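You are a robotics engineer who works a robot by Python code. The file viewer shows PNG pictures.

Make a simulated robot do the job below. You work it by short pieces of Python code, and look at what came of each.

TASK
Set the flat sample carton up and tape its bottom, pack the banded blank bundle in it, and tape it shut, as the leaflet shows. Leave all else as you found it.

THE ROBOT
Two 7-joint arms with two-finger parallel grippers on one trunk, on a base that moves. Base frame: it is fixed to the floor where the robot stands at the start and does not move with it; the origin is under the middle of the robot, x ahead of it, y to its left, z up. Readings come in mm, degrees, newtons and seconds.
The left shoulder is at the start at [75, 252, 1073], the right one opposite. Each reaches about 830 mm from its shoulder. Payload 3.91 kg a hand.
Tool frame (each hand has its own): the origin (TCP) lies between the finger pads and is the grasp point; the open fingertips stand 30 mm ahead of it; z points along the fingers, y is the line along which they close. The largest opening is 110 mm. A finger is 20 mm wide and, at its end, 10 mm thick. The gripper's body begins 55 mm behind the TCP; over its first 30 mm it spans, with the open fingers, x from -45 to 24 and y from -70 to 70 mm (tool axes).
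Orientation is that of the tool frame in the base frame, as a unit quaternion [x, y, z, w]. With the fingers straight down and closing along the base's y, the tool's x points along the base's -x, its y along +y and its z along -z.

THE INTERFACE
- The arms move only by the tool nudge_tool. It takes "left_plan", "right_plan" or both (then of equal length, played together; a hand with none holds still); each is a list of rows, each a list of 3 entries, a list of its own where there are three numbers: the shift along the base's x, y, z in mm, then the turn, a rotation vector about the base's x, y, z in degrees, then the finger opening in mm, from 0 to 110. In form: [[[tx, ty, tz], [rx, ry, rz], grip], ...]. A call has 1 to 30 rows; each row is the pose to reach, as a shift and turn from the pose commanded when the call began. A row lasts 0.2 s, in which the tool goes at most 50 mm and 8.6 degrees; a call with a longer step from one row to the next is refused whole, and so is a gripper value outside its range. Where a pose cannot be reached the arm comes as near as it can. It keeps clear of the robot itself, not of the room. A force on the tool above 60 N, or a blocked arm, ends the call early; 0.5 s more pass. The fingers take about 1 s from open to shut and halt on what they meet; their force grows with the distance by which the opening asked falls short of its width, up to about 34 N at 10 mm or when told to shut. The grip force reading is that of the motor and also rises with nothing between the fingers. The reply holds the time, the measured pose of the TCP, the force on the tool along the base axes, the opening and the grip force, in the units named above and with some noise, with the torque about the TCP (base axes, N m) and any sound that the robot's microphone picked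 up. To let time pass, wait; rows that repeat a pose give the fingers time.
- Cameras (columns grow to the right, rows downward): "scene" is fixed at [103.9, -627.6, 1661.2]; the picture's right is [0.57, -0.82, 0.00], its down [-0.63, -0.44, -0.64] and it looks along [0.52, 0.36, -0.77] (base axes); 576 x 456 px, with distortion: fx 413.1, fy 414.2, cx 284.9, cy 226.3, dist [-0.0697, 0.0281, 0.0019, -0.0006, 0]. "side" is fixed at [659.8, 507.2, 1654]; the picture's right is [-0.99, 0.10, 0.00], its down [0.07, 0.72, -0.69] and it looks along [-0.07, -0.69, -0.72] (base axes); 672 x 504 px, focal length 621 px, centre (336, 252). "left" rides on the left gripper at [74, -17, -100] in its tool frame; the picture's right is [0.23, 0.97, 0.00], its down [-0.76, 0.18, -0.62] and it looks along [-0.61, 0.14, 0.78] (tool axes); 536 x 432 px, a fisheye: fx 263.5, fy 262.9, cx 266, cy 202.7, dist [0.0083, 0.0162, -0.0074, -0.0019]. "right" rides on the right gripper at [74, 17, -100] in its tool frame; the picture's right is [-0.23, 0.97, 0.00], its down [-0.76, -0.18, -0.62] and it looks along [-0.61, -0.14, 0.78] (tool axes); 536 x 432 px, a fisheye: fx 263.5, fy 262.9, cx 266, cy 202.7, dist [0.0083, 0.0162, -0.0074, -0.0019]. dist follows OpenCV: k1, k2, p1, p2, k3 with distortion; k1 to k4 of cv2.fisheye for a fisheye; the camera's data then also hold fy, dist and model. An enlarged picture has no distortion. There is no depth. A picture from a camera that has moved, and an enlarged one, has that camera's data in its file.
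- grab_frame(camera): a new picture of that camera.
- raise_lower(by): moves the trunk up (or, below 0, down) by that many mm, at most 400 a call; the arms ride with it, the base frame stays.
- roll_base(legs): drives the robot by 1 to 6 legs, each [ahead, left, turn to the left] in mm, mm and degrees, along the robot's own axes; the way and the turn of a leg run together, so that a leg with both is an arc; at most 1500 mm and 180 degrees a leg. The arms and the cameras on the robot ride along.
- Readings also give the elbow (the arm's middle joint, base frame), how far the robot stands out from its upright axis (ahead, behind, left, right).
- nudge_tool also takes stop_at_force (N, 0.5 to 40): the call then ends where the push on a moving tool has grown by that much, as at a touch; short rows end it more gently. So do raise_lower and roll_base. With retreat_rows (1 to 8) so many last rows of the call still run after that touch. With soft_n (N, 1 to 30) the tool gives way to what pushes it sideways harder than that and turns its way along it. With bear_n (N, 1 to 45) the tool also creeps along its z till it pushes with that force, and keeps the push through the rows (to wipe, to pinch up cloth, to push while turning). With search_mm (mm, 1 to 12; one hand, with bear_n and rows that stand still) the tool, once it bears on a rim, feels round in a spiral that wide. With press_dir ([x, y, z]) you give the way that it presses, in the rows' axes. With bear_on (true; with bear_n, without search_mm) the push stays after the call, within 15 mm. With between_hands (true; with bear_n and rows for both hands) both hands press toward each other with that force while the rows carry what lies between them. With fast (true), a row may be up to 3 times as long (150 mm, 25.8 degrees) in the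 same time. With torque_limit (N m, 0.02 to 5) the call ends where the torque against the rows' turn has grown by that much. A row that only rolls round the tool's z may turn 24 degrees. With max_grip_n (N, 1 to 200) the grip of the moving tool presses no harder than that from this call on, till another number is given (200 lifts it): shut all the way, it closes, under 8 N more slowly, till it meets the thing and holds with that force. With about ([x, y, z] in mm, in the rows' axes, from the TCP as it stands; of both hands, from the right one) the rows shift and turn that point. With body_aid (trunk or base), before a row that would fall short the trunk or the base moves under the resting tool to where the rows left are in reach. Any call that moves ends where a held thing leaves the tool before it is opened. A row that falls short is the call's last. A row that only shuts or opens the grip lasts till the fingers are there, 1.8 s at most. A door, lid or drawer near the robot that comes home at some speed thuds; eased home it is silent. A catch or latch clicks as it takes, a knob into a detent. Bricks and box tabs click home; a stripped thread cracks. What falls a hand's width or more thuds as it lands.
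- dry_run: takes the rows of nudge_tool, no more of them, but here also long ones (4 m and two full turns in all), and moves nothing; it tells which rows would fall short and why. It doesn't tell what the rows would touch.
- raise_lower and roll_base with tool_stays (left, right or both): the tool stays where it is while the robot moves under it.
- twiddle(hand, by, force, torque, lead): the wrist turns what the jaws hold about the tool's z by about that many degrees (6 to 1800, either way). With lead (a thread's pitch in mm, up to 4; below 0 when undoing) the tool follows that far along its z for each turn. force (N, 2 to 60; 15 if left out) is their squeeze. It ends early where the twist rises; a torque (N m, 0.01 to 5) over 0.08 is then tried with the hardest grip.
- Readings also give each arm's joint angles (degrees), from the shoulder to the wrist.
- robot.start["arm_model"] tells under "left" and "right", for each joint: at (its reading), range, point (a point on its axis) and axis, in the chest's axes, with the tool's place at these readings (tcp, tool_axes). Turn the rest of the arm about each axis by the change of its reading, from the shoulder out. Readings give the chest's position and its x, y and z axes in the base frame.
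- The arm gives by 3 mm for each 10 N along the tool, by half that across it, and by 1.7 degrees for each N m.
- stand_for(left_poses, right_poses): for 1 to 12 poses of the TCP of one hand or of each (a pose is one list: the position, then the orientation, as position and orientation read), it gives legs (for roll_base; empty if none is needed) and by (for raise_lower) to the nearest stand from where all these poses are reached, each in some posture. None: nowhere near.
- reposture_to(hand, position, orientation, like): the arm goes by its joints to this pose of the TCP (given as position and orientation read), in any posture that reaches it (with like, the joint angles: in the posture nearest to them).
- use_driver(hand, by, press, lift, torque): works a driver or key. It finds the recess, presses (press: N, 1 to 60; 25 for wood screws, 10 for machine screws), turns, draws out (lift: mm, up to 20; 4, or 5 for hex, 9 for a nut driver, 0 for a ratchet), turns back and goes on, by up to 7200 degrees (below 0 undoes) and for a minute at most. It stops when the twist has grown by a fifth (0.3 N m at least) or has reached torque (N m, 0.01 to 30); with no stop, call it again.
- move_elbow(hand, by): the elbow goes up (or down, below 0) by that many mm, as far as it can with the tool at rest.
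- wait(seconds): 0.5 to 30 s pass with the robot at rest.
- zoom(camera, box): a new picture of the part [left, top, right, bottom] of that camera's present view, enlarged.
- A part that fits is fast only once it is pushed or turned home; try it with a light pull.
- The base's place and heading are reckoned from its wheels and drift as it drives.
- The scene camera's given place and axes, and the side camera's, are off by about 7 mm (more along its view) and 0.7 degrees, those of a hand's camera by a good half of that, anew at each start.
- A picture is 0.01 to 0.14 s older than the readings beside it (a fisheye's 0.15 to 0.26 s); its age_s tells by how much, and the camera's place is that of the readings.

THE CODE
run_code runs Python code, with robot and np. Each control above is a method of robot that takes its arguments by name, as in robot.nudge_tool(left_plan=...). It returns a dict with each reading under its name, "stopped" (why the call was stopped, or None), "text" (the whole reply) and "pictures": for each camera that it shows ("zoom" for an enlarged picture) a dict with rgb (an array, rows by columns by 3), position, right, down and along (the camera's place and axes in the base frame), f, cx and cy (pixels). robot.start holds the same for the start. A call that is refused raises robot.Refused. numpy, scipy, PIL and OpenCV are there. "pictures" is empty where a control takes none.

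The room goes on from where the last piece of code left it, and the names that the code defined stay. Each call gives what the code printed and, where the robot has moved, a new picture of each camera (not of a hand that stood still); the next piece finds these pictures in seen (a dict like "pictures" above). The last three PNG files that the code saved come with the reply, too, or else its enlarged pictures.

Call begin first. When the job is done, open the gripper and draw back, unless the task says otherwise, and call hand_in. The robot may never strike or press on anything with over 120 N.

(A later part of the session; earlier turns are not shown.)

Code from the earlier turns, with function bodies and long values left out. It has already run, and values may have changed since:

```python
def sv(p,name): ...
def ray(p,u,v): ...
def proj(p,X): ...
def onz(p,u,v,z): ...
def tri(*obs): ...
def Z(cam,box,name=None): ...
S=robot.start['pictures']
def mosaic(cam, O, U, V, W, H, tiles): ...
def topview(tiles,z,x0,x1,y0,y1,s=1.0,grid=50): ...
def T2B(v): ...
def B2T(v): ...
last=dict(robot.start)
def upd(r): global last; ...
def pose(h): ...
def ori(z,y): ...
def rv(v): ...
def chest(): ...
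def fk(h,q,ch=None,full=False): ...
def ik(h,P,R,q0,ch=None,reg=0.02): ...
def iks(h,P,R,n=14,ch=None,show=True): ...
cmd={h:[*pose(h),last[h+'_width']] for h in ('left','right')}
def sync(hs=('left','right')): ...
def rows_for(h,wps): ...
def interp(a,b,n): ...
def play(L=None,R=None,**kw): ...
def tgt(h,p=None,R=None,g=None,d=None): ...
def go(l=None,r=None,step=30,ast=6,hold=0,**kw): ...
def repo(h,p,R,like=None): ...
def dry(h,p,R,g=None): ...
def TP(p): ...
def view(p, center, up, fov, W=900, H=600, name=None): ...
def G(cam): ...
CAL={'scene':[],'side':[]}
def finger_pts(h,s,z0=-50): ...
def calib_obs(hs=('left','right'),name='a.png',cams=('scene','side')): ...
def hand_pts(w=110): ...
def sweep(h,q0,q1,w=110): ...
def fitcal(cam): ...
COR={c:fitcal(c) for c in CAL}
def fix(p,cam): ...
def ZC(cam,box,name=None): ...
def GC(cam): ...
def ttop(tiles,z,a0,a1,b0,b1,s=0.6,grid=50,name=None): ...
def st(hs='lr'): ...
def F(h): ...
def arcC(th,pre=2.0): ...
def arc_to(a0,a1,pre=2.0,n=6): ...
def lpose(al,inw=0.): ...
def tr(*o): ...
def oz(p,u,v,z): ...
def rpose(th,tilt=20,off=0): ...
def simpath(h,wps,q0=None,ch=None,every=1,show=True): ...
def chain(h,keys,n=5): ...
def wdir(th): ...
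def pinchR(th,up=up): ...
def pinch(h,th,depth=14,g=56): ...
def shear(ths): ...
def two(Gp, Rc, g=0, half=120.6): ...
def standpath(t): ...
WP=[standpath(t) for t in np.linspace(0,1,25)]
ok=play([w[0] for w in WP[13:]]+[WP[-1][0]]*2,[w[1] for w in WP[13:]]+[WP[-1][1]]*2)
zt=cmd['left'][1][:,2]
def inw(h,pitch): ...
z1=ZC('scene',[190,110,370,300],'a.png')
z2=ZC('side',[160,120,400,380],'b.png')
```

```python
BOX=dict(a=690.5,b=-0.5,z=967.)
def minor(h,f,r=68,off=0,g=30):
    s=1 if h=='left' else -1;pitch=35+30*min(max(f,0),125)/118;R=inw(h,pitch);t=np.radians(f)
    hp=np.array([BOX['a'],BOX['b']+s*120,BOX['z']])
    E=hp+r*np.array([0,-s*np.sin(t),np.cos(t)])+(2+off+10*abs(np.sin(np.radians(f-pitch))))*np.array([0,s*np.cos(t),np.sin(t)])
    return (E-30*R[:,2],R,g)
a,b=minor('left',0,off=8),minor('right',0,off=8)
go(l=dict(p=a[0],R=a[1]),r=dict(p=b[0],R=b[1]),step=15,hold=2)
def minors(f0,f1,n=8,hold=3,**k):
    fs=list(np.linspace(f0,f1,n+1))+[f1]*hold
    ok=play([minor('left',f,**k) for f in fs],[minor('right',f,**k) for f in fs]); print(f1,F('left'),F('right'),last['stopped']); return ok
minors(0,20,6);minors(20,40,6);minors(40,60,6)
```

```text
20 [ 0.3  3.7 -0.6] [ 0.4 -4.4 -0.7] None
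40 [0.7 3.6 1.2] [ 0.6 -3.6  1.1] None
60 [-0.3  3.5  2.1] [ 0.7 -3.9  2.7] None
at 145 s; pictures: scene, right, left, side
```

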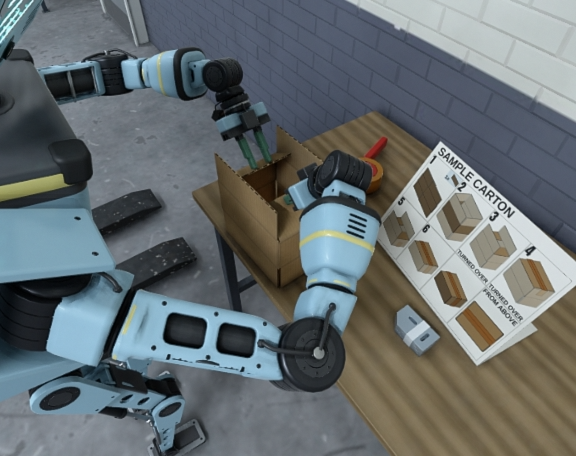

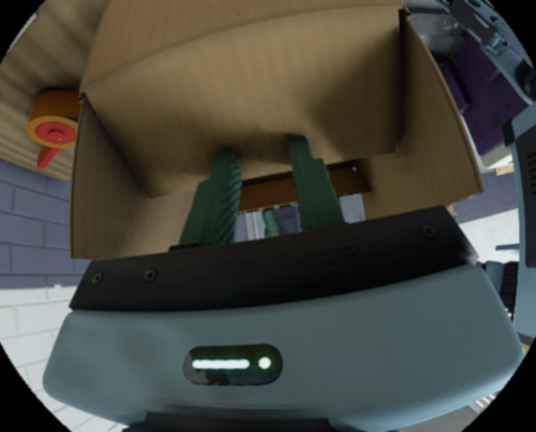

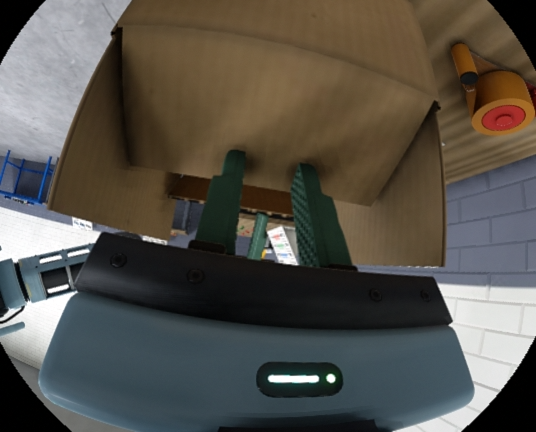

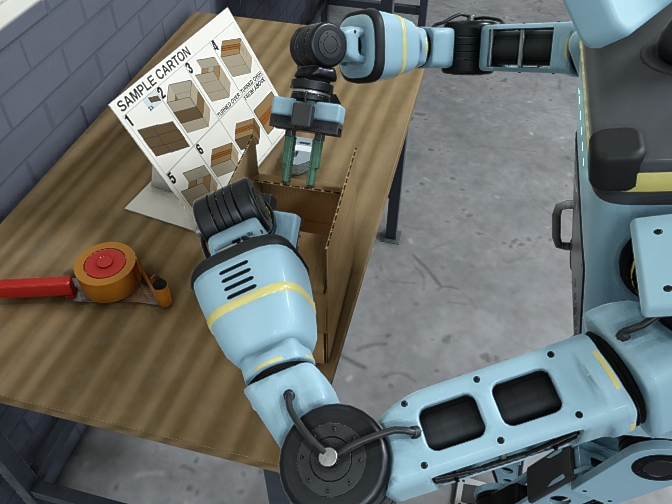

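```python
minors(60,85,7) and minors(85,100,5) and minors(100,112,5)
p=GC('side');z2=ZC('side',[190,120,400,330],'a.png')
minors(112,90,5); minors(90,70,5)
go(l=dict(d=[0,60,90]),r=dict(d=[0,-60,90]));go(l=dict(d=[0,130,0],R=inw('left',35)),r=dict(d=[0,-110,0],R=inw('right',35)),hold=2)
z1=ZC('scene',[190,110,370,300],'b.png'); z2=ZC('side',[160,120,400,380],'c.png')
```

```text
85 [-0.1  2.4  2.5] [ 0.1 -2.5  3.3] None
100 [0.3 2.4 3.9] [ 0.5 -1.1  3.3] None
112 [ 1.  -1.1  1.9] [-0.8 -1.1  2.9] None
90 [0.4 0.1 2.1] [0.2 1.  1.3] None
70 [ 0.3 -0.4  0.1] [ 0.2 -1.5  0.2] None
at 158 s; pictures: scene, right, left, side, a.png, b.png, c.png
```

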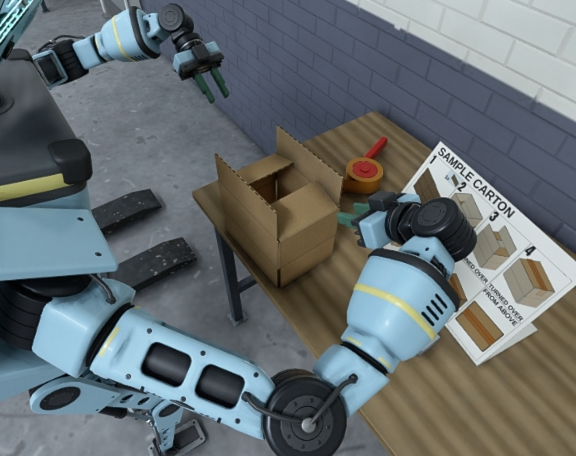

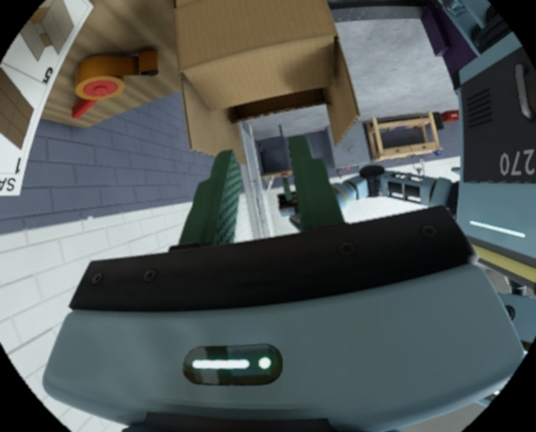

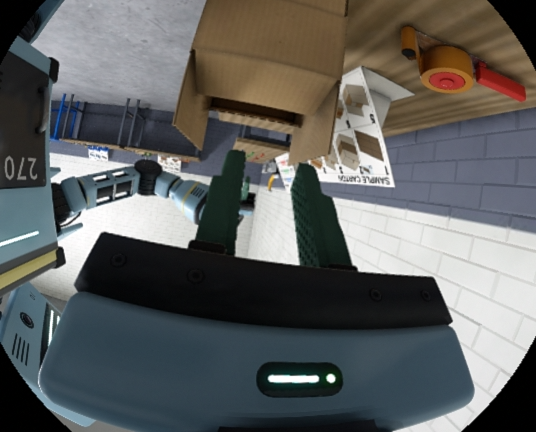

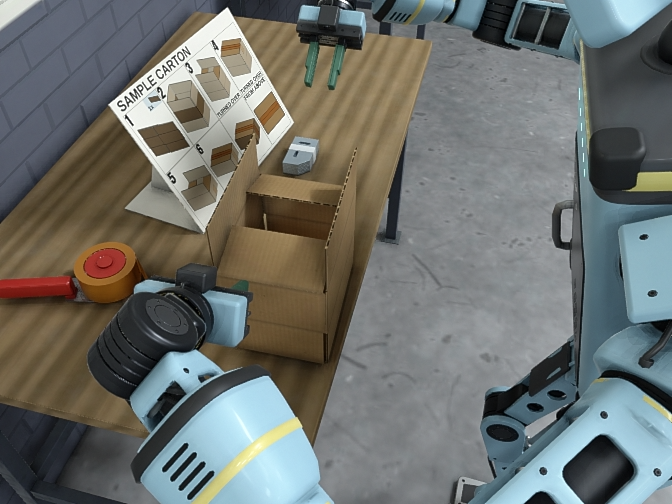

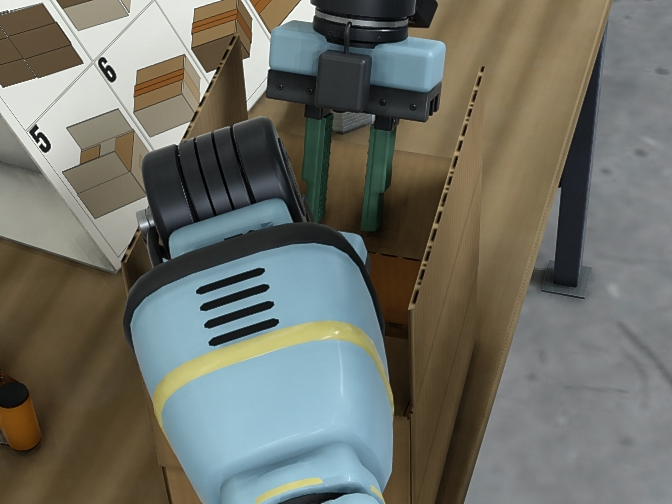

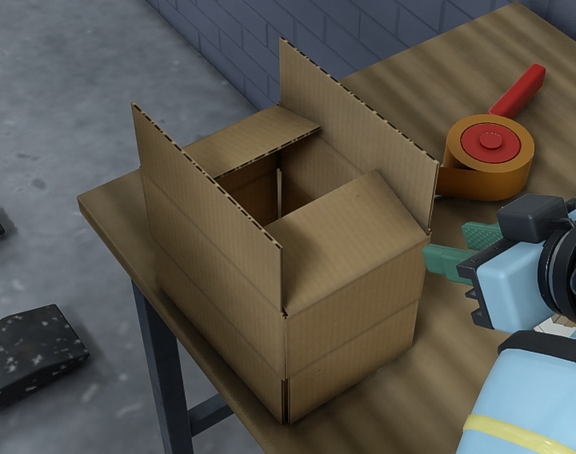

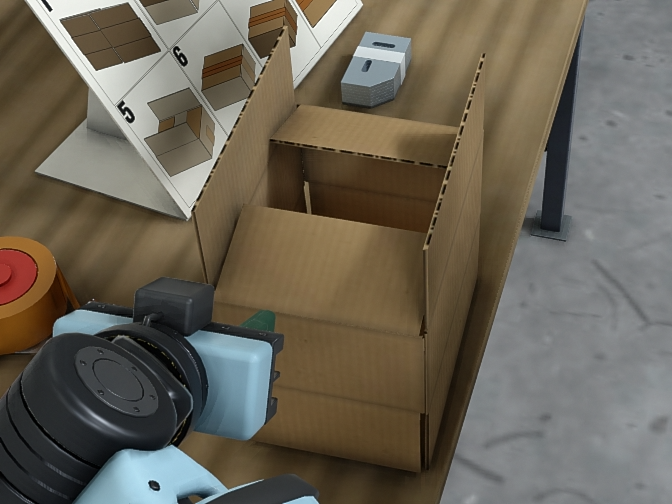

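```python
a=tr((z1,320,127),(z2,245,206));b=tr((z1,377,170),(z2,269,141));c=tr((z1,280,104),(z2,213,300));d=tr((z1,426,233),(z2,298,104))
print(a,b,c,d,sep='\n')
print(np.degrees(np.arctan2(abs(a[0][1]-120),a[0][2]-967)),np.degrees(np.arctan2(abs(b[0][1]+120),b[0][2]-967)))
```

```text
(array([767. ,  40. , 989.9]), [1.3, 1.3])
(array([774.8, -42. , 988.3]), [1.8, 1.8])
(array([770.7, 118.2, 963.2]), [3.3, 3.3])
(array([ 774.6, -119.9,  966.5]), [0.9, 0.9])
74.02623048988465 74.72623639701038
at 158 s; pictures: none, as the robot has not moved
```

```python
a,b=minor('left',65,off=0),minor('right',65,off=0)
go(l=dict(p=a[0]+[0,40,50],R=a[1]),r=dict(p=b[0]+[0,-40,50],R=b[1]))
go(l=dict(p=a[0]),r=dict(p=b[0]),step=15)
minors(65,110,10,hold=1) and minors(110,128,6,hold=6)
minors(128,75,10,hold=0)
go(l=dict(d=[0,60,90]),r=dict(d=[0,-60,90]));go(l=dict(d=[0,130,0],R=inw('left',35)),r=dict(d=[0,-110,0],R=inw('right',35)),hold=2)
z1=ZC('scene',[190,110,370,300],'b.png'); z2=ZC('side',[160,120,400,380],'c.png')
```

```text
110 [-0.1  0.8  3. ] [-0.3 -0.9  2.1] None
128 [ 0.1 -2.1  2.3] [-0.2  1.1  2.9] None
75 [ 0.6 -0.4  1.1] [-1.1  1.1  0. ] None
at 172 s; pictures: scene, right, left, side, b.png, c.png
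```

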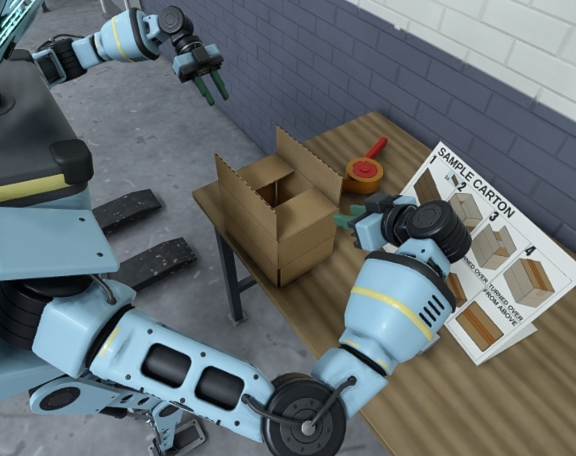

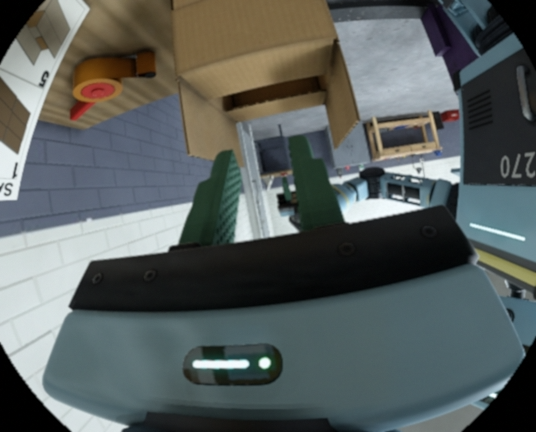

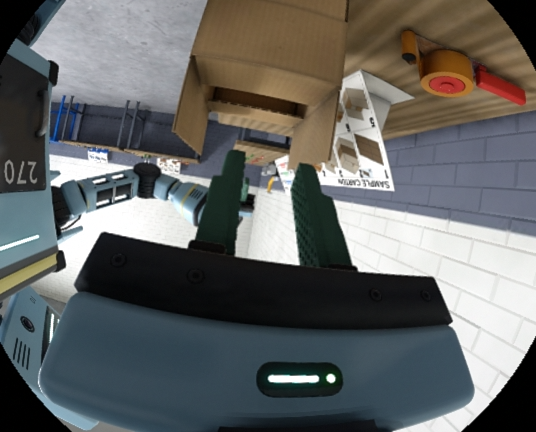

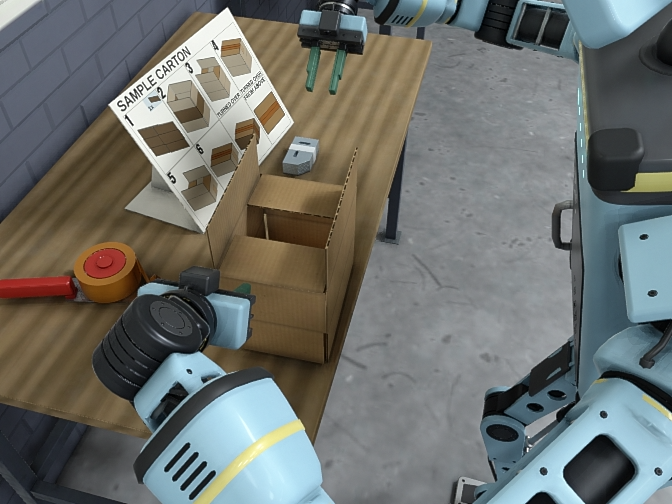

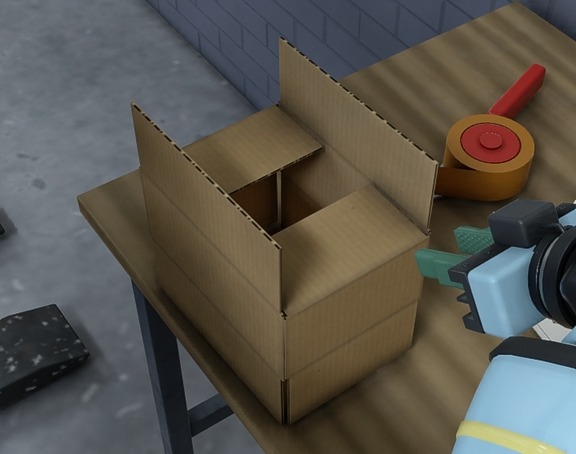

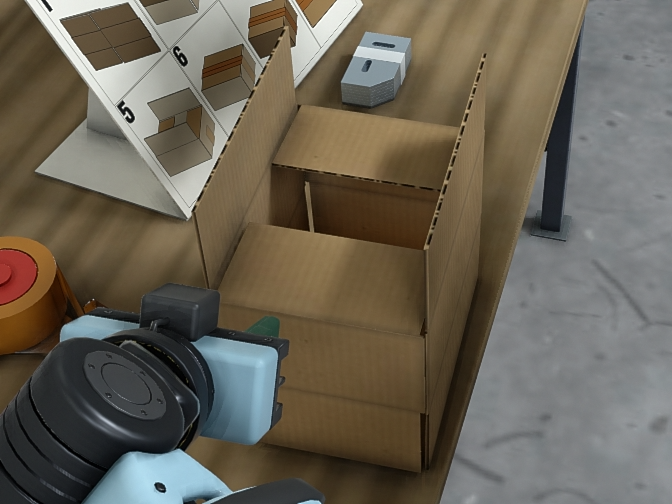

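```python
def major(h,f,r=68,off=0,pitch=42,zh=None):
    s=1 if h=='left' else -1;R=inw(h,pitch);t=np.radians(f)
    hp=np.array([BOX['a']+s*86.8,BOX['b'],(BOX['z']+2) if zh is None else zh])
    K=hp+r*np.array([-s*np.sin(t),0,np.cos(t)])+(2+off)*np.array([s*np.cos(t),0,np.sin(t)])
    return (K+np.array([s*10.5,0,0])-30*R[:,2]-10*R[:,0],R,0)
a,b=major('left',0,off=14),major('right',0,off=14)
print(a[0],b[0]); print(ik('left',a[0],a[1],last['left_joint angles']),ik('right',b[0],b[1],last['right_joint angles']))
go(l=dict(p=a[0]+[0,130,40],R=a[1],g=0),r=dict(p=b[0]+[0,-130,40],R=b[1],g=0),hold=2)
go(l=dict(p=a[0]),r=dict(p=b[0]),step=15,hold=2); st()
def majors(f0,f1,n=8,hold=3,**k):
    fs=list(np.linspace(f0,f1,n+1))+[f1]*hold
    ok=play([major('left',f,**k) for f in fs],[major('right',f,**k) for f in fs]); print(f1,F('left'),F('right'),last['stopped']); return ok
```

```text
[ 803.8    15.1  1064.51] [ 577.2   -16.1  1064.51]
(array([ 89.81,   8.23, -66.02,  50.43, 104.07, -68.08, -56.89]), np.float64(0.01758601960772603)) (array([ 63.57,  41.39, -49.05, 120.98,  89.79, -70.06, -25.62]), np.float64(0.014435645968485036))
l p [ 804.4   15.3 1064.5] z [ 0.01 -0.74 -0.67] y [1.   0.01 0.01] w 0.0 gf 26.5 F [-0.1  0.2 -0.3] T [-0.03  0.02  0.02] q [89, 8, -63, 51, 101, -69, -56]
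r p [ 576.2  -15.4 1062.7] z [ 0.01  0.74 -0.67] y [-1.    0.01 -0.  ] w 0.0 gf 26.4 F [0.9 0.3 0.4] T [-0.03  0.01 -0.02] q [67, 44, -54, 122, 90, -66, -24]
at 176 s; pictures: scene, right, left, side
```

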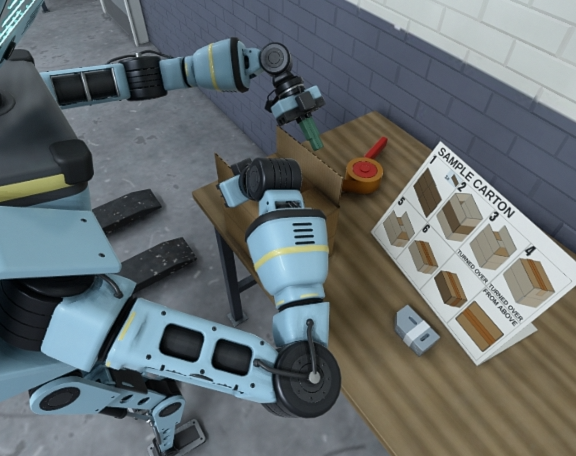

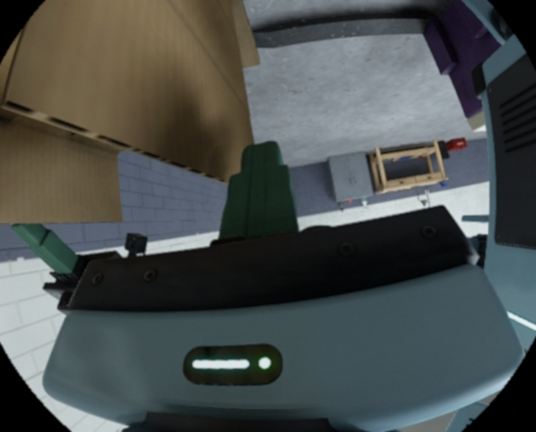

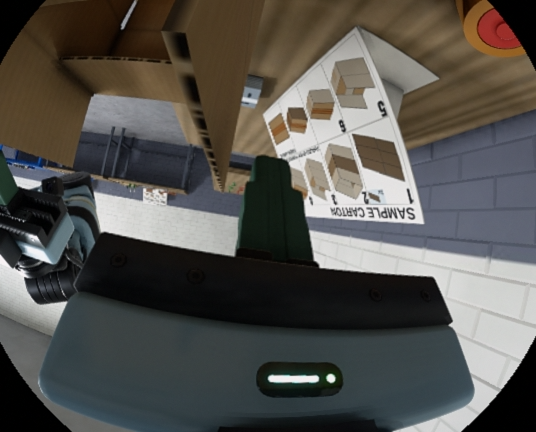

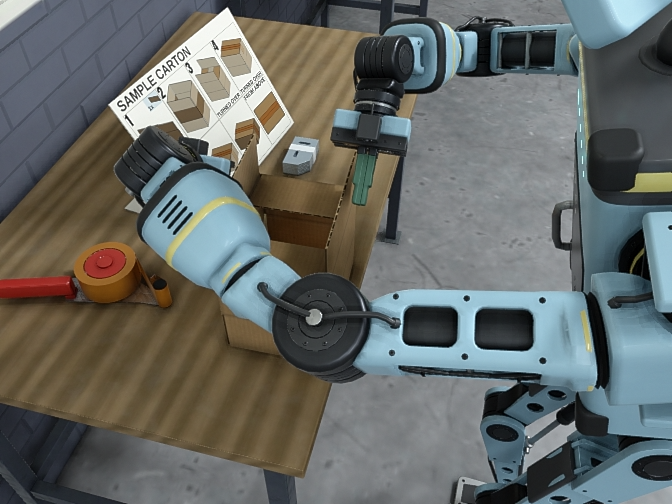

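```python
majors(0,20,6);majors(20,45,7);majors(45,70,7)
```

```text
20 [4.7 0.1 1.4] [-4.1 -0.7  2.1] None
45 [ 4.3 -0.7  4.3] [-2.9  0.2  4.9] None
70 [-0.4  0.5  5.4] [1.4 1.5 6. ] None
at 183 s; pictures: scene, right, left, side
```

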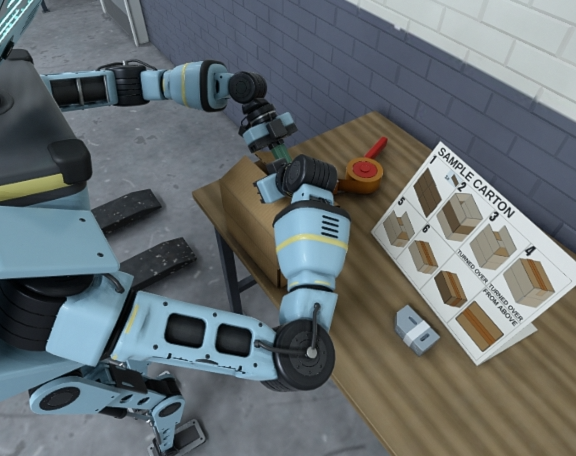

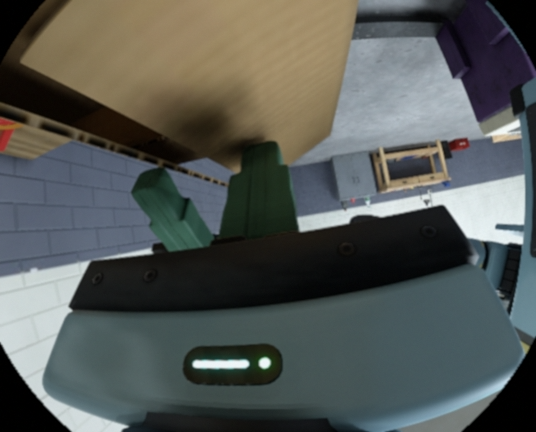

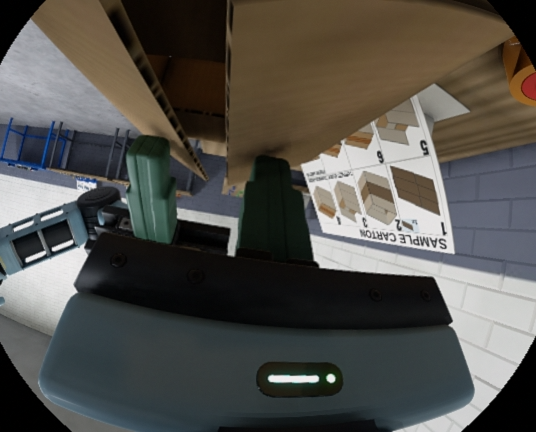

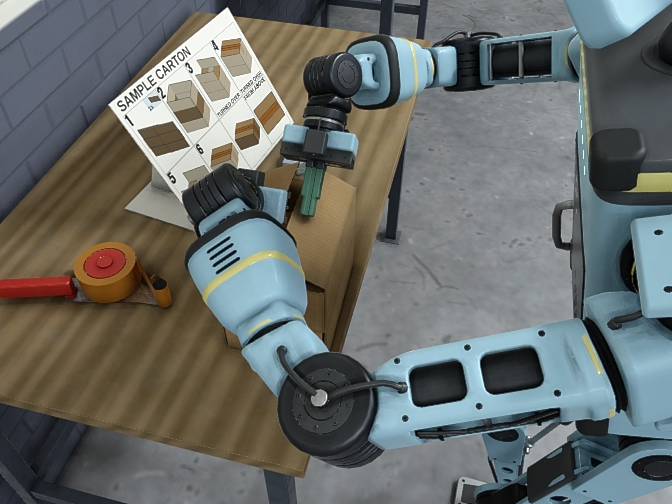

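```python
majors(70,85,5)
f0=85
for f in (88,90,92,94,96,98):
    majors(f0,f,1); f0=f; print('   K z',(pose('left')[0]+pose('left')[1]@[10,0,30])[2].round(1),(pose('right')[0]+pose('right')[1]@[10,0,30])[2].round(1))
    if F('left')[2]+F('right')[2]>19: break
z2=ZC('side',[190,130,400,340],'a.png')
```

```text
85 [-1.3  1.6  4.1] [2.2 0.6 6.2] None
88 [-0.4 -0.1  5.4] [0.8 1.  3.9] None
   K z 976.7 976.1
90 [-0.8  0.4  3.7] [-0.4 -0.6  4.9] None
   K z 974.1 973.5
92 [-0.3  0.1  4. ] [ 0.4 -0.1  4.7] None
   K z 970.7 969.8
94 [-0.4  0.4  4.4] [-0.1 -0.7  5.6] None
   K z 968.6 969.1
96 [0.3 2.  7.8] [-0.6 -0.7  8.9] None
   K z 968.2 968.1
98 [-0.2  0.2 11.9] [-0.3  0.3 14.8] None
   K z 968.1 968.5
at 192 s; pictures: scene, right, left, side, a.png
```

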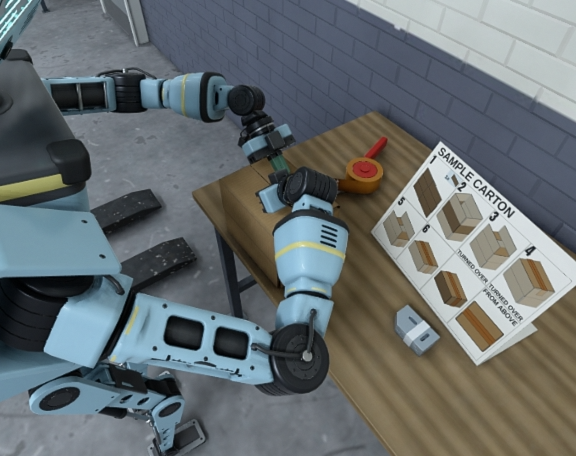

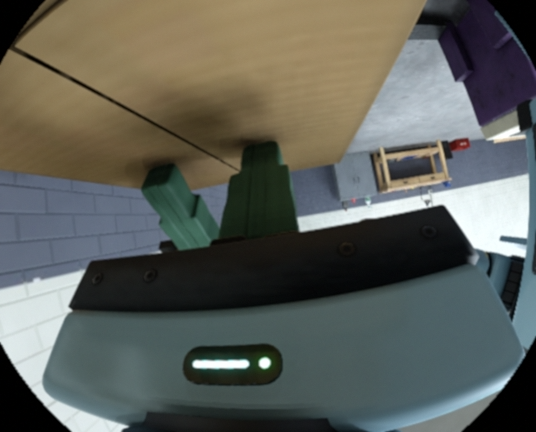

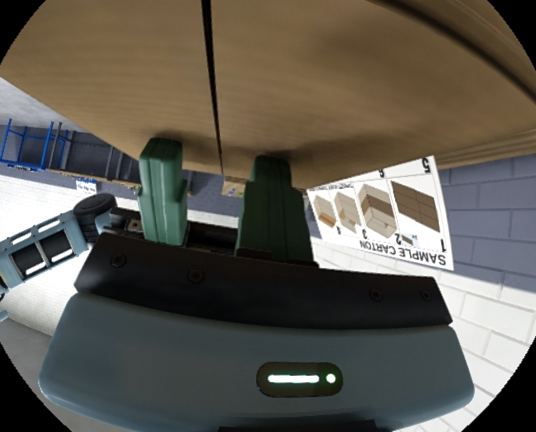

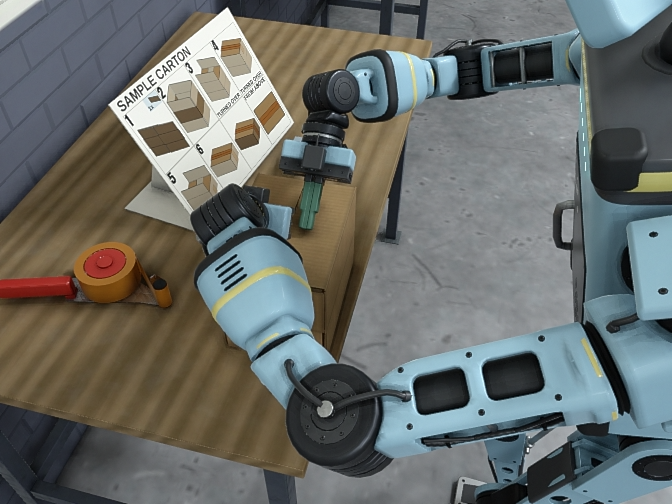

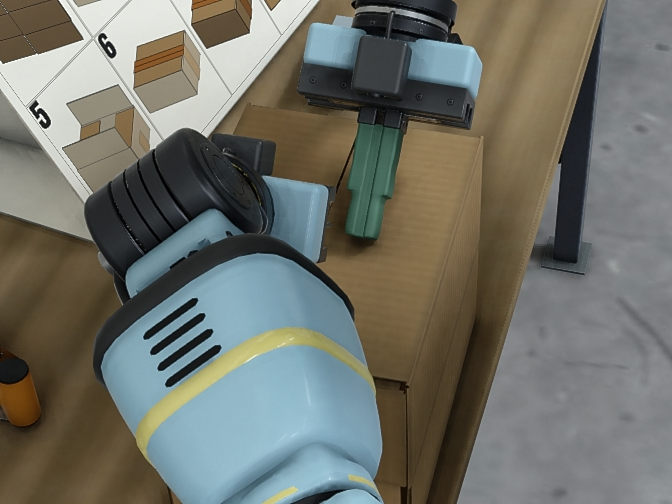

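```python
majors(98,96,1)
upd(robot.wait(seconds=25)); print(F('left'),F('right'))
majors(96,92,2,hold=5);majors(92,85,2,hold=5);majors(85,75,3,hold=5);majors(75,65,3,hold=5);majors(65,50,4)
go(l=dict(d=[0,40,50]),r=dict(d=[0,-40,50]));go(l=dict(p=[700,290,1080]),r=dict(p=[620,-270,1080]),hold=2)
z1=ZC('scene',[190,110,370,300],'b.png'); z2=ZC('side',[160,120,400,380],'c.png')
```

```text
96 [ 0.5 -1.   6.5] [0.6 0.8 6.7] None
[ 0.  -0.1  6.7] [-0.2 -1.   6.9]
92 [0.2 0.6 2.1] [ 0.1 -0.8  2.4] None
85 [ 0.8 -0.1  1.5] [-1.7  0.1  1.9] None
75 [-0.2 -0.4  1. ] [-0.3 -0.6  0.4] None
65 [-0.6  0.1  0.6] [ 0.5 -0.  -0.1] None
50 [-0.4 -0.  -0.8] [-0.3  0.2  0. ] None
at 230 s; pictures: scene, right, left, side, b.png, c.png
```

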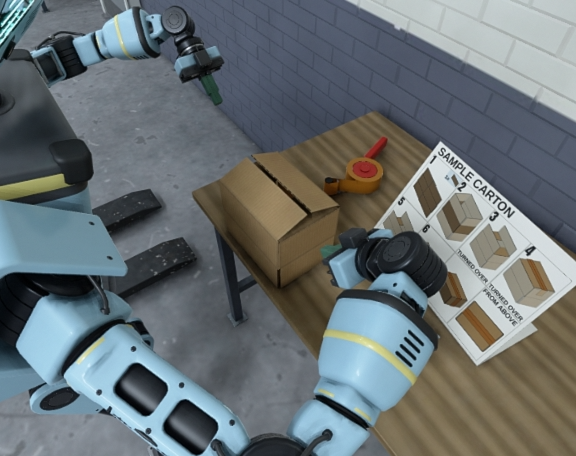

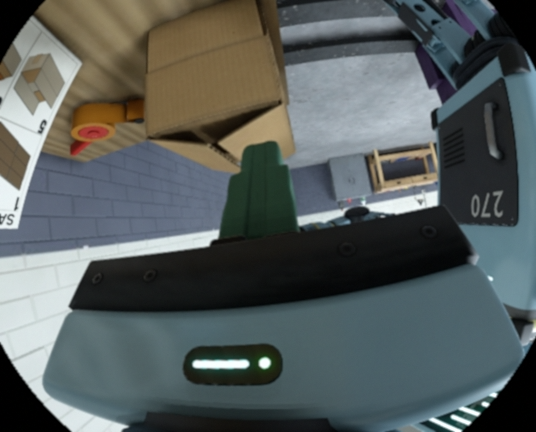

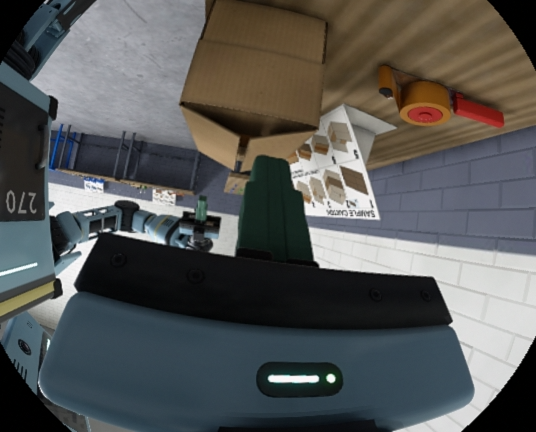

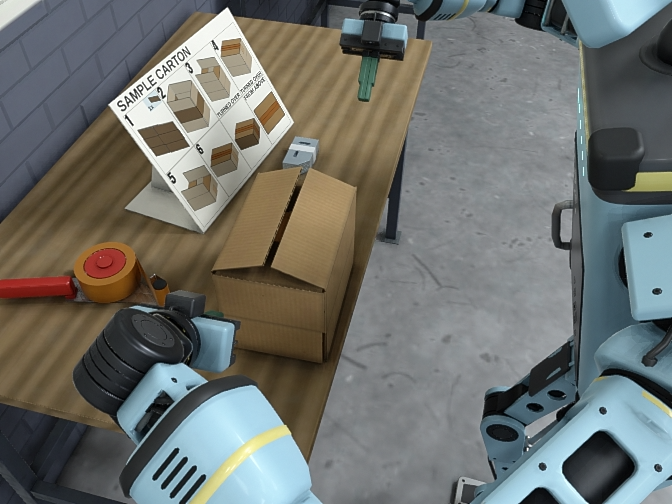

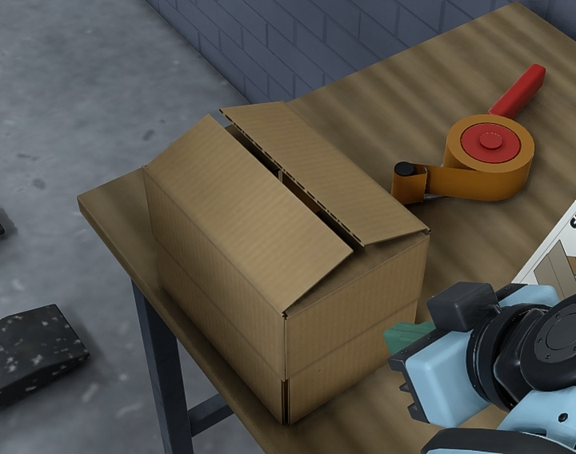

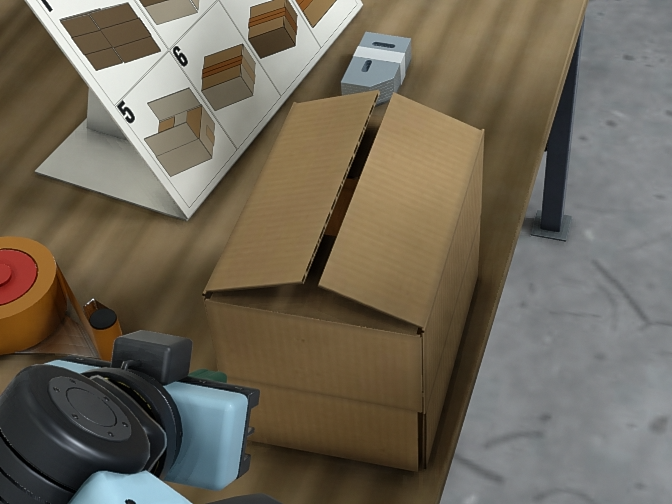

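```python
def chest_at(a,b,hd,hi=True):
    pitch=13.9 if hi else 31.6; Rz_=rv([0,0,hd])
    return np.array([a,b,0.])+Rz_@np.array([6 if hi else 57,0,1237.4 if hi else 1083.7]),Rz_@rv([0,pitch,0])
def gripT(tau,hh=200,uu=4,nn=-31.3):
    t=np.radians(tau)
    return np.array([hh,nn,uu]),ori([-np.sin(t),0,-np.cos(t)],[0,1,0])
def gunR(psi,yaw=0):
    p=np.radians(psi);h=np.array([0,np.cos(p),np.sin(p)]);n=np.array([0,np.sin(p),-np.cos(p)])
    return rv([0,0,yaw])@np.stack([h,n,np.cross(h,n)],1)
def tool_from_gun(Pg,Rg,GT): return Pg+Rg@GT[0],Rg@GT[1]
def tapekeys(zt,ac=690.5,bc=-0.5):
    return [([ac,bc-134.5,zt-55],105),([ac,bc-134.5,zt],105),([ac,bc-122,zt+12.5],100),([ac,bc,zt+12.5],75),([ac,bc+122,zt+12.5],50),([ac,bc+134.5,zt],35),([ac,bc+134.5,zt-70],30),([ac,bc+140,zt-70],65)]
GT=gripT(35)
for stand in ((192,-70,0,True),(230,-90,0,True),(192,-70,0,False)):
  ch=chest_at(*stand)
  for zt in (969,888):
    print(stand,zt)
    W=[tool_from_gun(np.array(p),gunR(ps),GT) for p,ps in tapekeys(zt)]
    o=iks('left',*W[0],n=10,ch=ch,show=False)
    o=[x for x in o if x[1][5]<0] or o
    if o: simpath('left',W,q0=o[0][1],ch=ch)
```

```text
(192, -70, 0, True) 969
0 e0 m6 [88, -17, -80, 79, 14, -107, 69] el [ 518.   59. 1153.]
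1 e0 m5 [93, -18, -75, 80, 17, -110, 66] el [ 522.   54. 1184.]
2 e0 m3 [93, -12, -72, 88, 19, -112, 68] el [ 534.   86. 1183.]
3 e0 m13 [77, 25, -50, 126, 27, -102, 73] el [ 505.  300. 1110.]
4 e0 m16 [38, 39, 3, 128, 52, -78, 52] el [ 349.  391. 1007.]
5 e0 m23 [25, 32, 17, 121, 65, -69, 42] el [299. 368. 968.]
6 e0 m31 [17, 26, 20, 113, 71, -61, 28] el [261. 336. 939.]
7 e0 m13 [33, 27, -2, 131, 33, -84, 39] el [345. 332. 963.]
(192, -70, 0, True) 888
0 e0 m7 [78, -16, -84, 76, 6, -102, 72] el [ 500.   61. 1102.]
1 e0 m6 [83, -17, -79, 79, 9, -106, 68] el [ 510.   59. 1128.]
2 e0 m8 [83, -11, -76, 88, 10, -107, 70] el [ 521.   93. 1125.]
3 e0 m17 [69, 29, -57, 127, 18, -93, 76] el [ 475.  320. 1070.]
4 e0 m17 [54, 76, -50, 127, 38, -34, 89] el [ 299.  499. 1166.]
5 e0 m28 [41, 81, -47, 116, 39, -6, 96] el [ 268.  507. 1176.]
6 e0 m40 [31, 73, -46, 104, 38, 6, 92] el [ 271.  494. 1127.]
7 e0 m17 [48, 64, -49, 127, 23, -49, 82] el [ 325.  472. 1107.]
(230, -90, 0, True) 969
0 e0 m0 [86, -14, -80, 91, 13, -115, 71] el [ 558.   55. 1138.]
1 e0 m0 [99, -13, -81, 91, 28, -115, 77] el [ 572.   57. 1209.]
2 e0 m0 [100, -7, -79, 99, 31, -115, 80] el [ 582.   91. 1218.]
3 e0 m9 [87, 35, -61, 135, 36, -100, 87] el [ 535.  332. 1164.]
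4 e0 m10 [30, 42, 11, 134, 57, -78, 53] el [ 350.  389. 1006.]
5 e0 m19 [18, 33, 26, 125, 70, -71, 40] el [304. 354. 963.]
6 e0 m27 [11, 25, 27, 117, 75, -64, 25] el [268. 315. 936.]
7 e0 m7 [27, 29, 5, 137, 37, -86, 38] el [350. 325. 956.]
(230, -90, 0, True) 888
0 e0 m6 [74, -13, -83, 88, 1, -109, 71] el [ 533.   60. 1077.]
1 e0 m1 [79, -14, -78, 90, 4, -114, 67] el [ 544.   54. 1103.]
2 e0 m0 [78, -8, -75, 99, 6, -115, 68] el [ 552.   85. 1100.]
3 e0 m9 [62, 30, -52, 135, 16, -98, 74] el [ 491.  310. 1047.]
4 e0 m12 [16, 37, 12, 132, 52, -67, 44] el [295. 365. 970.]
5 e0 m24 [9, 30, 23, 120, 71, -60, 28] el [259. 338. 949.]
6 e0 m36 [6, 23, 23, 108, 80, -56, 11] el [242. 303. 930.]
7 e0 m11 [15, 19, 7, 133, 31, -75, 25] el [291. 275. 920.]
(192, -70, 0, False) 969
0 e0 m1 [134, -17, -77, 83, 43, -114, 76] el [ 567.   56. 1144.]
1 e0 m1 [140, -18, -74, 78, 47, -114, 71] el [ 555.   52. 1179.]
2 e0 m0 [140, -12, -71, 85, 49, -115, 75] el [ 565.   85. 1186.]
3 e0 m4 [126, 25, -51, 121, 55, -111, 84] el [ 575.  302. 1116.]
4 e0 m15 [86, 47, -2, 129, 68, -96, 68] el [470. 423. 964.]
5 e0 m17 [66, 40, 20, 127, 72, -91, 61] el [428. 403. 883.]
6 e0 m16 [49, 31, 29, 128, 71, -84, 51] el [375. 363. 815.]
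7 e0 m7 [80, 36, -5, 136, 51, -108, 57] el [490. 374. 916.]
(192, -70, 0, False) 888
0 e0 m0 [122, -17, -82, 87, 34, -115, 79] el [ 576.   57. 1080.]
1 e0 m0 [130, -17, -78, 85, 39, -115, 77] el [ 571.   56. 1122.]
2 e0 m0 [131, -11, -76, 92, 42, -115, 80] el [ 582.   90. 1131.]
3 e0 m8 [117, 29, -57, 130, 47, -107, 88] el [ 570.  321. 1065.]
4 e0 m9 [66, 43, 6, 135, 61, -90, 62] el [425. 413. 892.]
5 e0 m14 [49, 34, 25, 130, 69, -83, 52] el [373. 379. 826.]
6 e0 m18 [37, 25, 29, 126, 70, -76, 39] el [319. 335. 781.]
7 e0 m4 [61, 32, 0, 140, 42, -100, 49] el [432. 358. 843.]
at 230 s; pictures: none, as the robot has not moved
```

```python
G0p=np.array([912.7,57.5,809.]);G0R=rv([0,0,16.5])
GT1=gripT(-12,190,5)
Pk,Rk=tool_from_gun(G0p,G0R,GT1);print(Pk,Rk)
ch=chest_at(305,-70,-20,False)
o=iks('left',Pk,Rk,ch=ch); o=iks('left',Pk+[-60,30,130],Rk,ch=ch)
RLc=ori([0.6,-0.2,-0.75],[0.3,1,0]); 
simpath('left',chain('left',[(np.array([640,400,1180.]),RLc,45)],6),every=2)
RRc=inw('right',35)
simpath('right',chain('right',[(np.array([540,-330,1150.]),RRc,45)],4),every=2);
```

```text
[1103.77   81.45  814.  ] [[-0.94 -0.28  0.2 ]
 [-0.28  0.96  0.06]
 [-0.21  0.   -0.98]]
  margin 40 [114, 35, -89, 45, -101, 75, -131] elbow [ 788.  199. 1036.]
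  margin 34 [107, 34, -70, 45, 65, -81, 47] elbow [ 784.  196. 1010.]
  margin 33 [107, 34, -69, 45, -116, 82, -134] elbow [ 784.  196. 1008.]
  margin 25 [126, 32, -122, 45, 105, -64, 48] elbow [ 792.  186. 1081.]
  margin 22 [95, 25, -28, 45, 30, -93, 36] elbow [774. 162. 958.]
  margin 14 [111, 48, -61, 73, -114, 101, -125] elbow [ 766.  274. 1043.]
  margin 13 [109, 47, -58, 73, 64, -102, 55] elbow [ 766.  271. 1037.]
  margin 12 [153, 43, -135, 73, 108, -70, 57] elbow [ 750.  263. 1187.]
  margin 12 [-29, 135, 49, 73, -75, 72, -122] elbow [ 751.  268. 1179.]
  margin 11 [149, -12, 128, 73, -125, -60, -10] elbow [ 727.   -5. 1211.]
0 e0 m45 [76, 61, -54, 98, 112, -70, -47] el [ 395.  584. 1163.]
2 e0 m31 [78, 73, -54, 113, 101, -61, -16] el [ 342.  617. 1195.]
4 e0 m21 [82, 79, -52, 123, 86, -65, 16] el [ 310.  630. 1218.]
5 e0 m18 [84, 80, -51, 126, 81, -72, 30] el [ 304.  631. 1225.]
0 e0 m33 [58, 73, -37, 101, 126, -82, -68] el [ 307. -510. 1168.]
2 e0 m26 [54, 85, -35, 104, 138, -81, -75] el [ 259. -526. 1212.]
3 e0 m19 [54, 91, -36, 105, 145, -81, -79] el [ 235. -529. 1239.]
at 230 s; pictures: none, as the robot has not moved
```

```python
go(l=dict(p=[640,420,1190],R=RLc,g=45),r=dict(p=[540,-330,1190],R=RRc,g=45)); st()
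upd(robot.raise_lower(by=-150)); sync(); st(); print(chest(),last['stands out'])
def basepose():
    x,y,hd=last['robot x, y, heading'];p=B2T([x,y,0]);return p[0],p[1],hd+19.1
def drive_to(a,b,hd,order='strafe'):
    a0,b0,h0=basepose();d=rv([0,0,-h0])@np.array([a-a0,b-b0,0])
    legs=[[float(d[0]),float(d[1]),0]]
    if abs(hd-h0)>0.5: legs.append([0,0,float(hd-h0)])
    upd(robot.roll_base(legs=legs));sync();print(basepose(),last['stopped'])
print(basepose())
drive_to(230,-70,-20); st()
```

```text
l p [ 641.8  419.4 1188.9] z [ 0.62 -0.2  -0.76] y [ 0.29  0.96 -0.01] w 44.3 gf 0.1 F [ 0.1  0.  -0.8] T [0.05 0.01 0.  ] q [85, 83, -50, 124, 83, -72, 26]
r p [ 537.5 -329.1 1188.5] z [ 0.01  0.82 -0.57] y [-1.    0.01  0.  ] w 45.6 gf 0.0 F [ 0.6 -0.2 -0.2] T [ 0.02 -0.03 -0.01] q [55, 91, -30, 105, 146, -84, -73]
l p [ 640.7  419.1 1041.7] z [ 0.62 -0.2  -0.76] y [ 0.29  0.96 -0.01] w 44.3 gf 0.1 F [ 0.8  1.4 -0.9] T [ 0.   -0.01 -0.01] q [73, 93, -19, 132, 89, -68, 28]
r p [ 537.3 -328.8 1040.9] z [ 0.01  0.82 -0.57] y [-1.    0.01 -0.01] w 45.6 gf 0.0 F [-0.7  0.1  0.4] T [-0.02 -0.02  0.03] q [76, 104, -40, 113, 155, -80, -81]
(array([ 248.86,   56.97, 1084.3 ]), array([[ 0.85,  0.01,  0.52],
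       [-0.01,  1.  , -0.01],
       [-0.52,  0.  ,  0.85]])) [479.0, 309.0, 655.0, 645.0]
(np.float64(192.50874131016468), np.float64(59.25432067939091), -0.5999999999999979)
(np.float64(226.604926102156), np.float64(-71.90950887216792), -20.299999999999997) None
l p [ 771.6  116.5 1038.1] z [ 0.51 -0.39 -0.76] y [ 0.6   0.8  -0.01] w 44.3 gf 0.0 F [-0.1  0.2  1.2] T [ 0.04 -0.02  0.02] q [72, 93, -19, 132, 89, -68, 28]
r p [ 424.6 -553.8 1038.8] z [ 0.29  0.77 -0.58] y [-0.94  0.35 -0.  ] w 45.6 gf 0.0 F [-0.6 -0.1  0.2] T [-0.03  0.02  0.02] q [76, 104, -40, 113, 155, -80, -81]
at 238 s; pictures: scene, right, left, side
```

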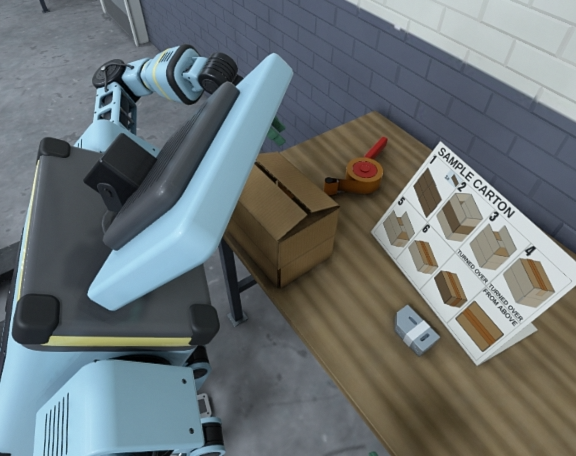

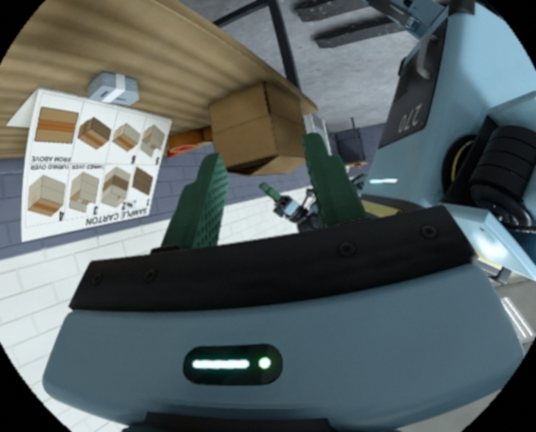

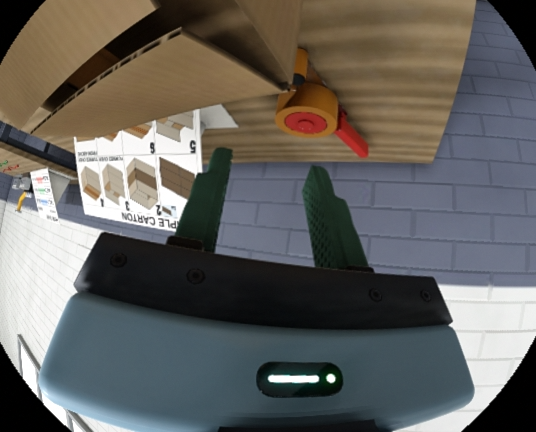

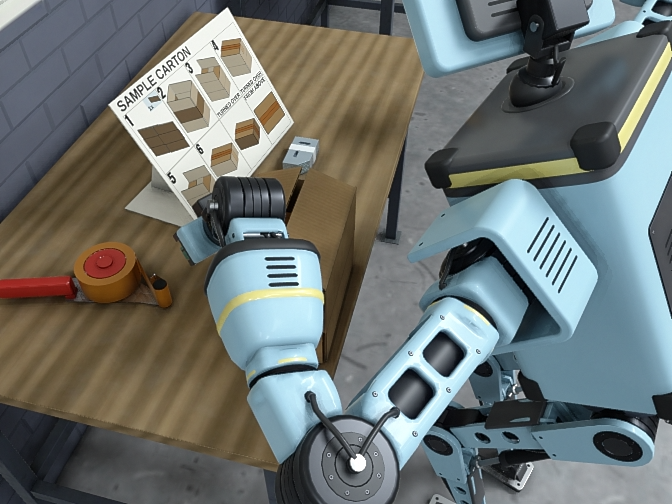

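```python
Rh=ori([0.35,0.05,-0.93],Rk[:,1])
go(l=dict(p=[800,170,1050]))
go(l=dict(p=[930,150,980],R=Rh)); st('l')
a0,b0,h0=basepose(); d=rv([0,0,-h0])@np.array([305-a0,-70-b0,0]); upd(robot.roll_base(legs=[[float(d[0]),float(d[1]),0]]));sync();print(basepose(),last['stopped'])
go(l=dict(p=Pk-Rk[:,2]*90,R=Rk),hold=2); st('l'); print(B2T(last['left_elbow']))
CAL0={k:list(v) for k,v in CAL.items()}; CAL={'scene':[],'side':[]}
calib_obs(('left',),'a.png')
def calres():
    for cam in CAL:
        t,R=COR[cam];o=np.array(S[cam]['position'])+t
        for X,d,_ in CAL[cam]:
            dd=R@d;v=X-o;print(cam,'seen minus reckoned',B2T(dd*(v@dd)-v).round(1))
calres()
```

```text
l p [929.6 150.8 982.3] z [ 0.35  0.05 -0.93] y [-0.26  0.96 -0.05] w 44.3 gf 0.1 F [-0.6 -0.2  0.2] T [-0.    0.04 -0.03] q [97, 56, -39, 93, 58, -107, 56]
(np.float64(303.908542759159), np.float64(-72.97292400613014), -20.5) None
l p [1086.3   77.9  904.5] z [ 0.2   0.06 -0.98] y [-0.28  0.96 -0.  ] w 44.3 gf 0.0 F [ 0.1 -0.5 -0.3] T [-0.03 -0.02  0.  ] q [104, 35, -47, 57, 50, -100, 46]
[ 782.66  201.17 1010.8 ]
scene left -1 shift mm [-8.4 -3.2] err 0.13 True
scene left 1 shift mm [-12.3   2.1] err 0.32 False
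side left -1 shift mm [-6.4 15.7] err 0.97 False
side left 1 shift mm [-18.3  15.5] err 0.07 True
scene seen minus reckoned [0.7 4.4 4.2]
side seen minus reckoned [-0.6  4.2 -3.6]
at 245 s; pictures: scene, right, left, side, a.png
```

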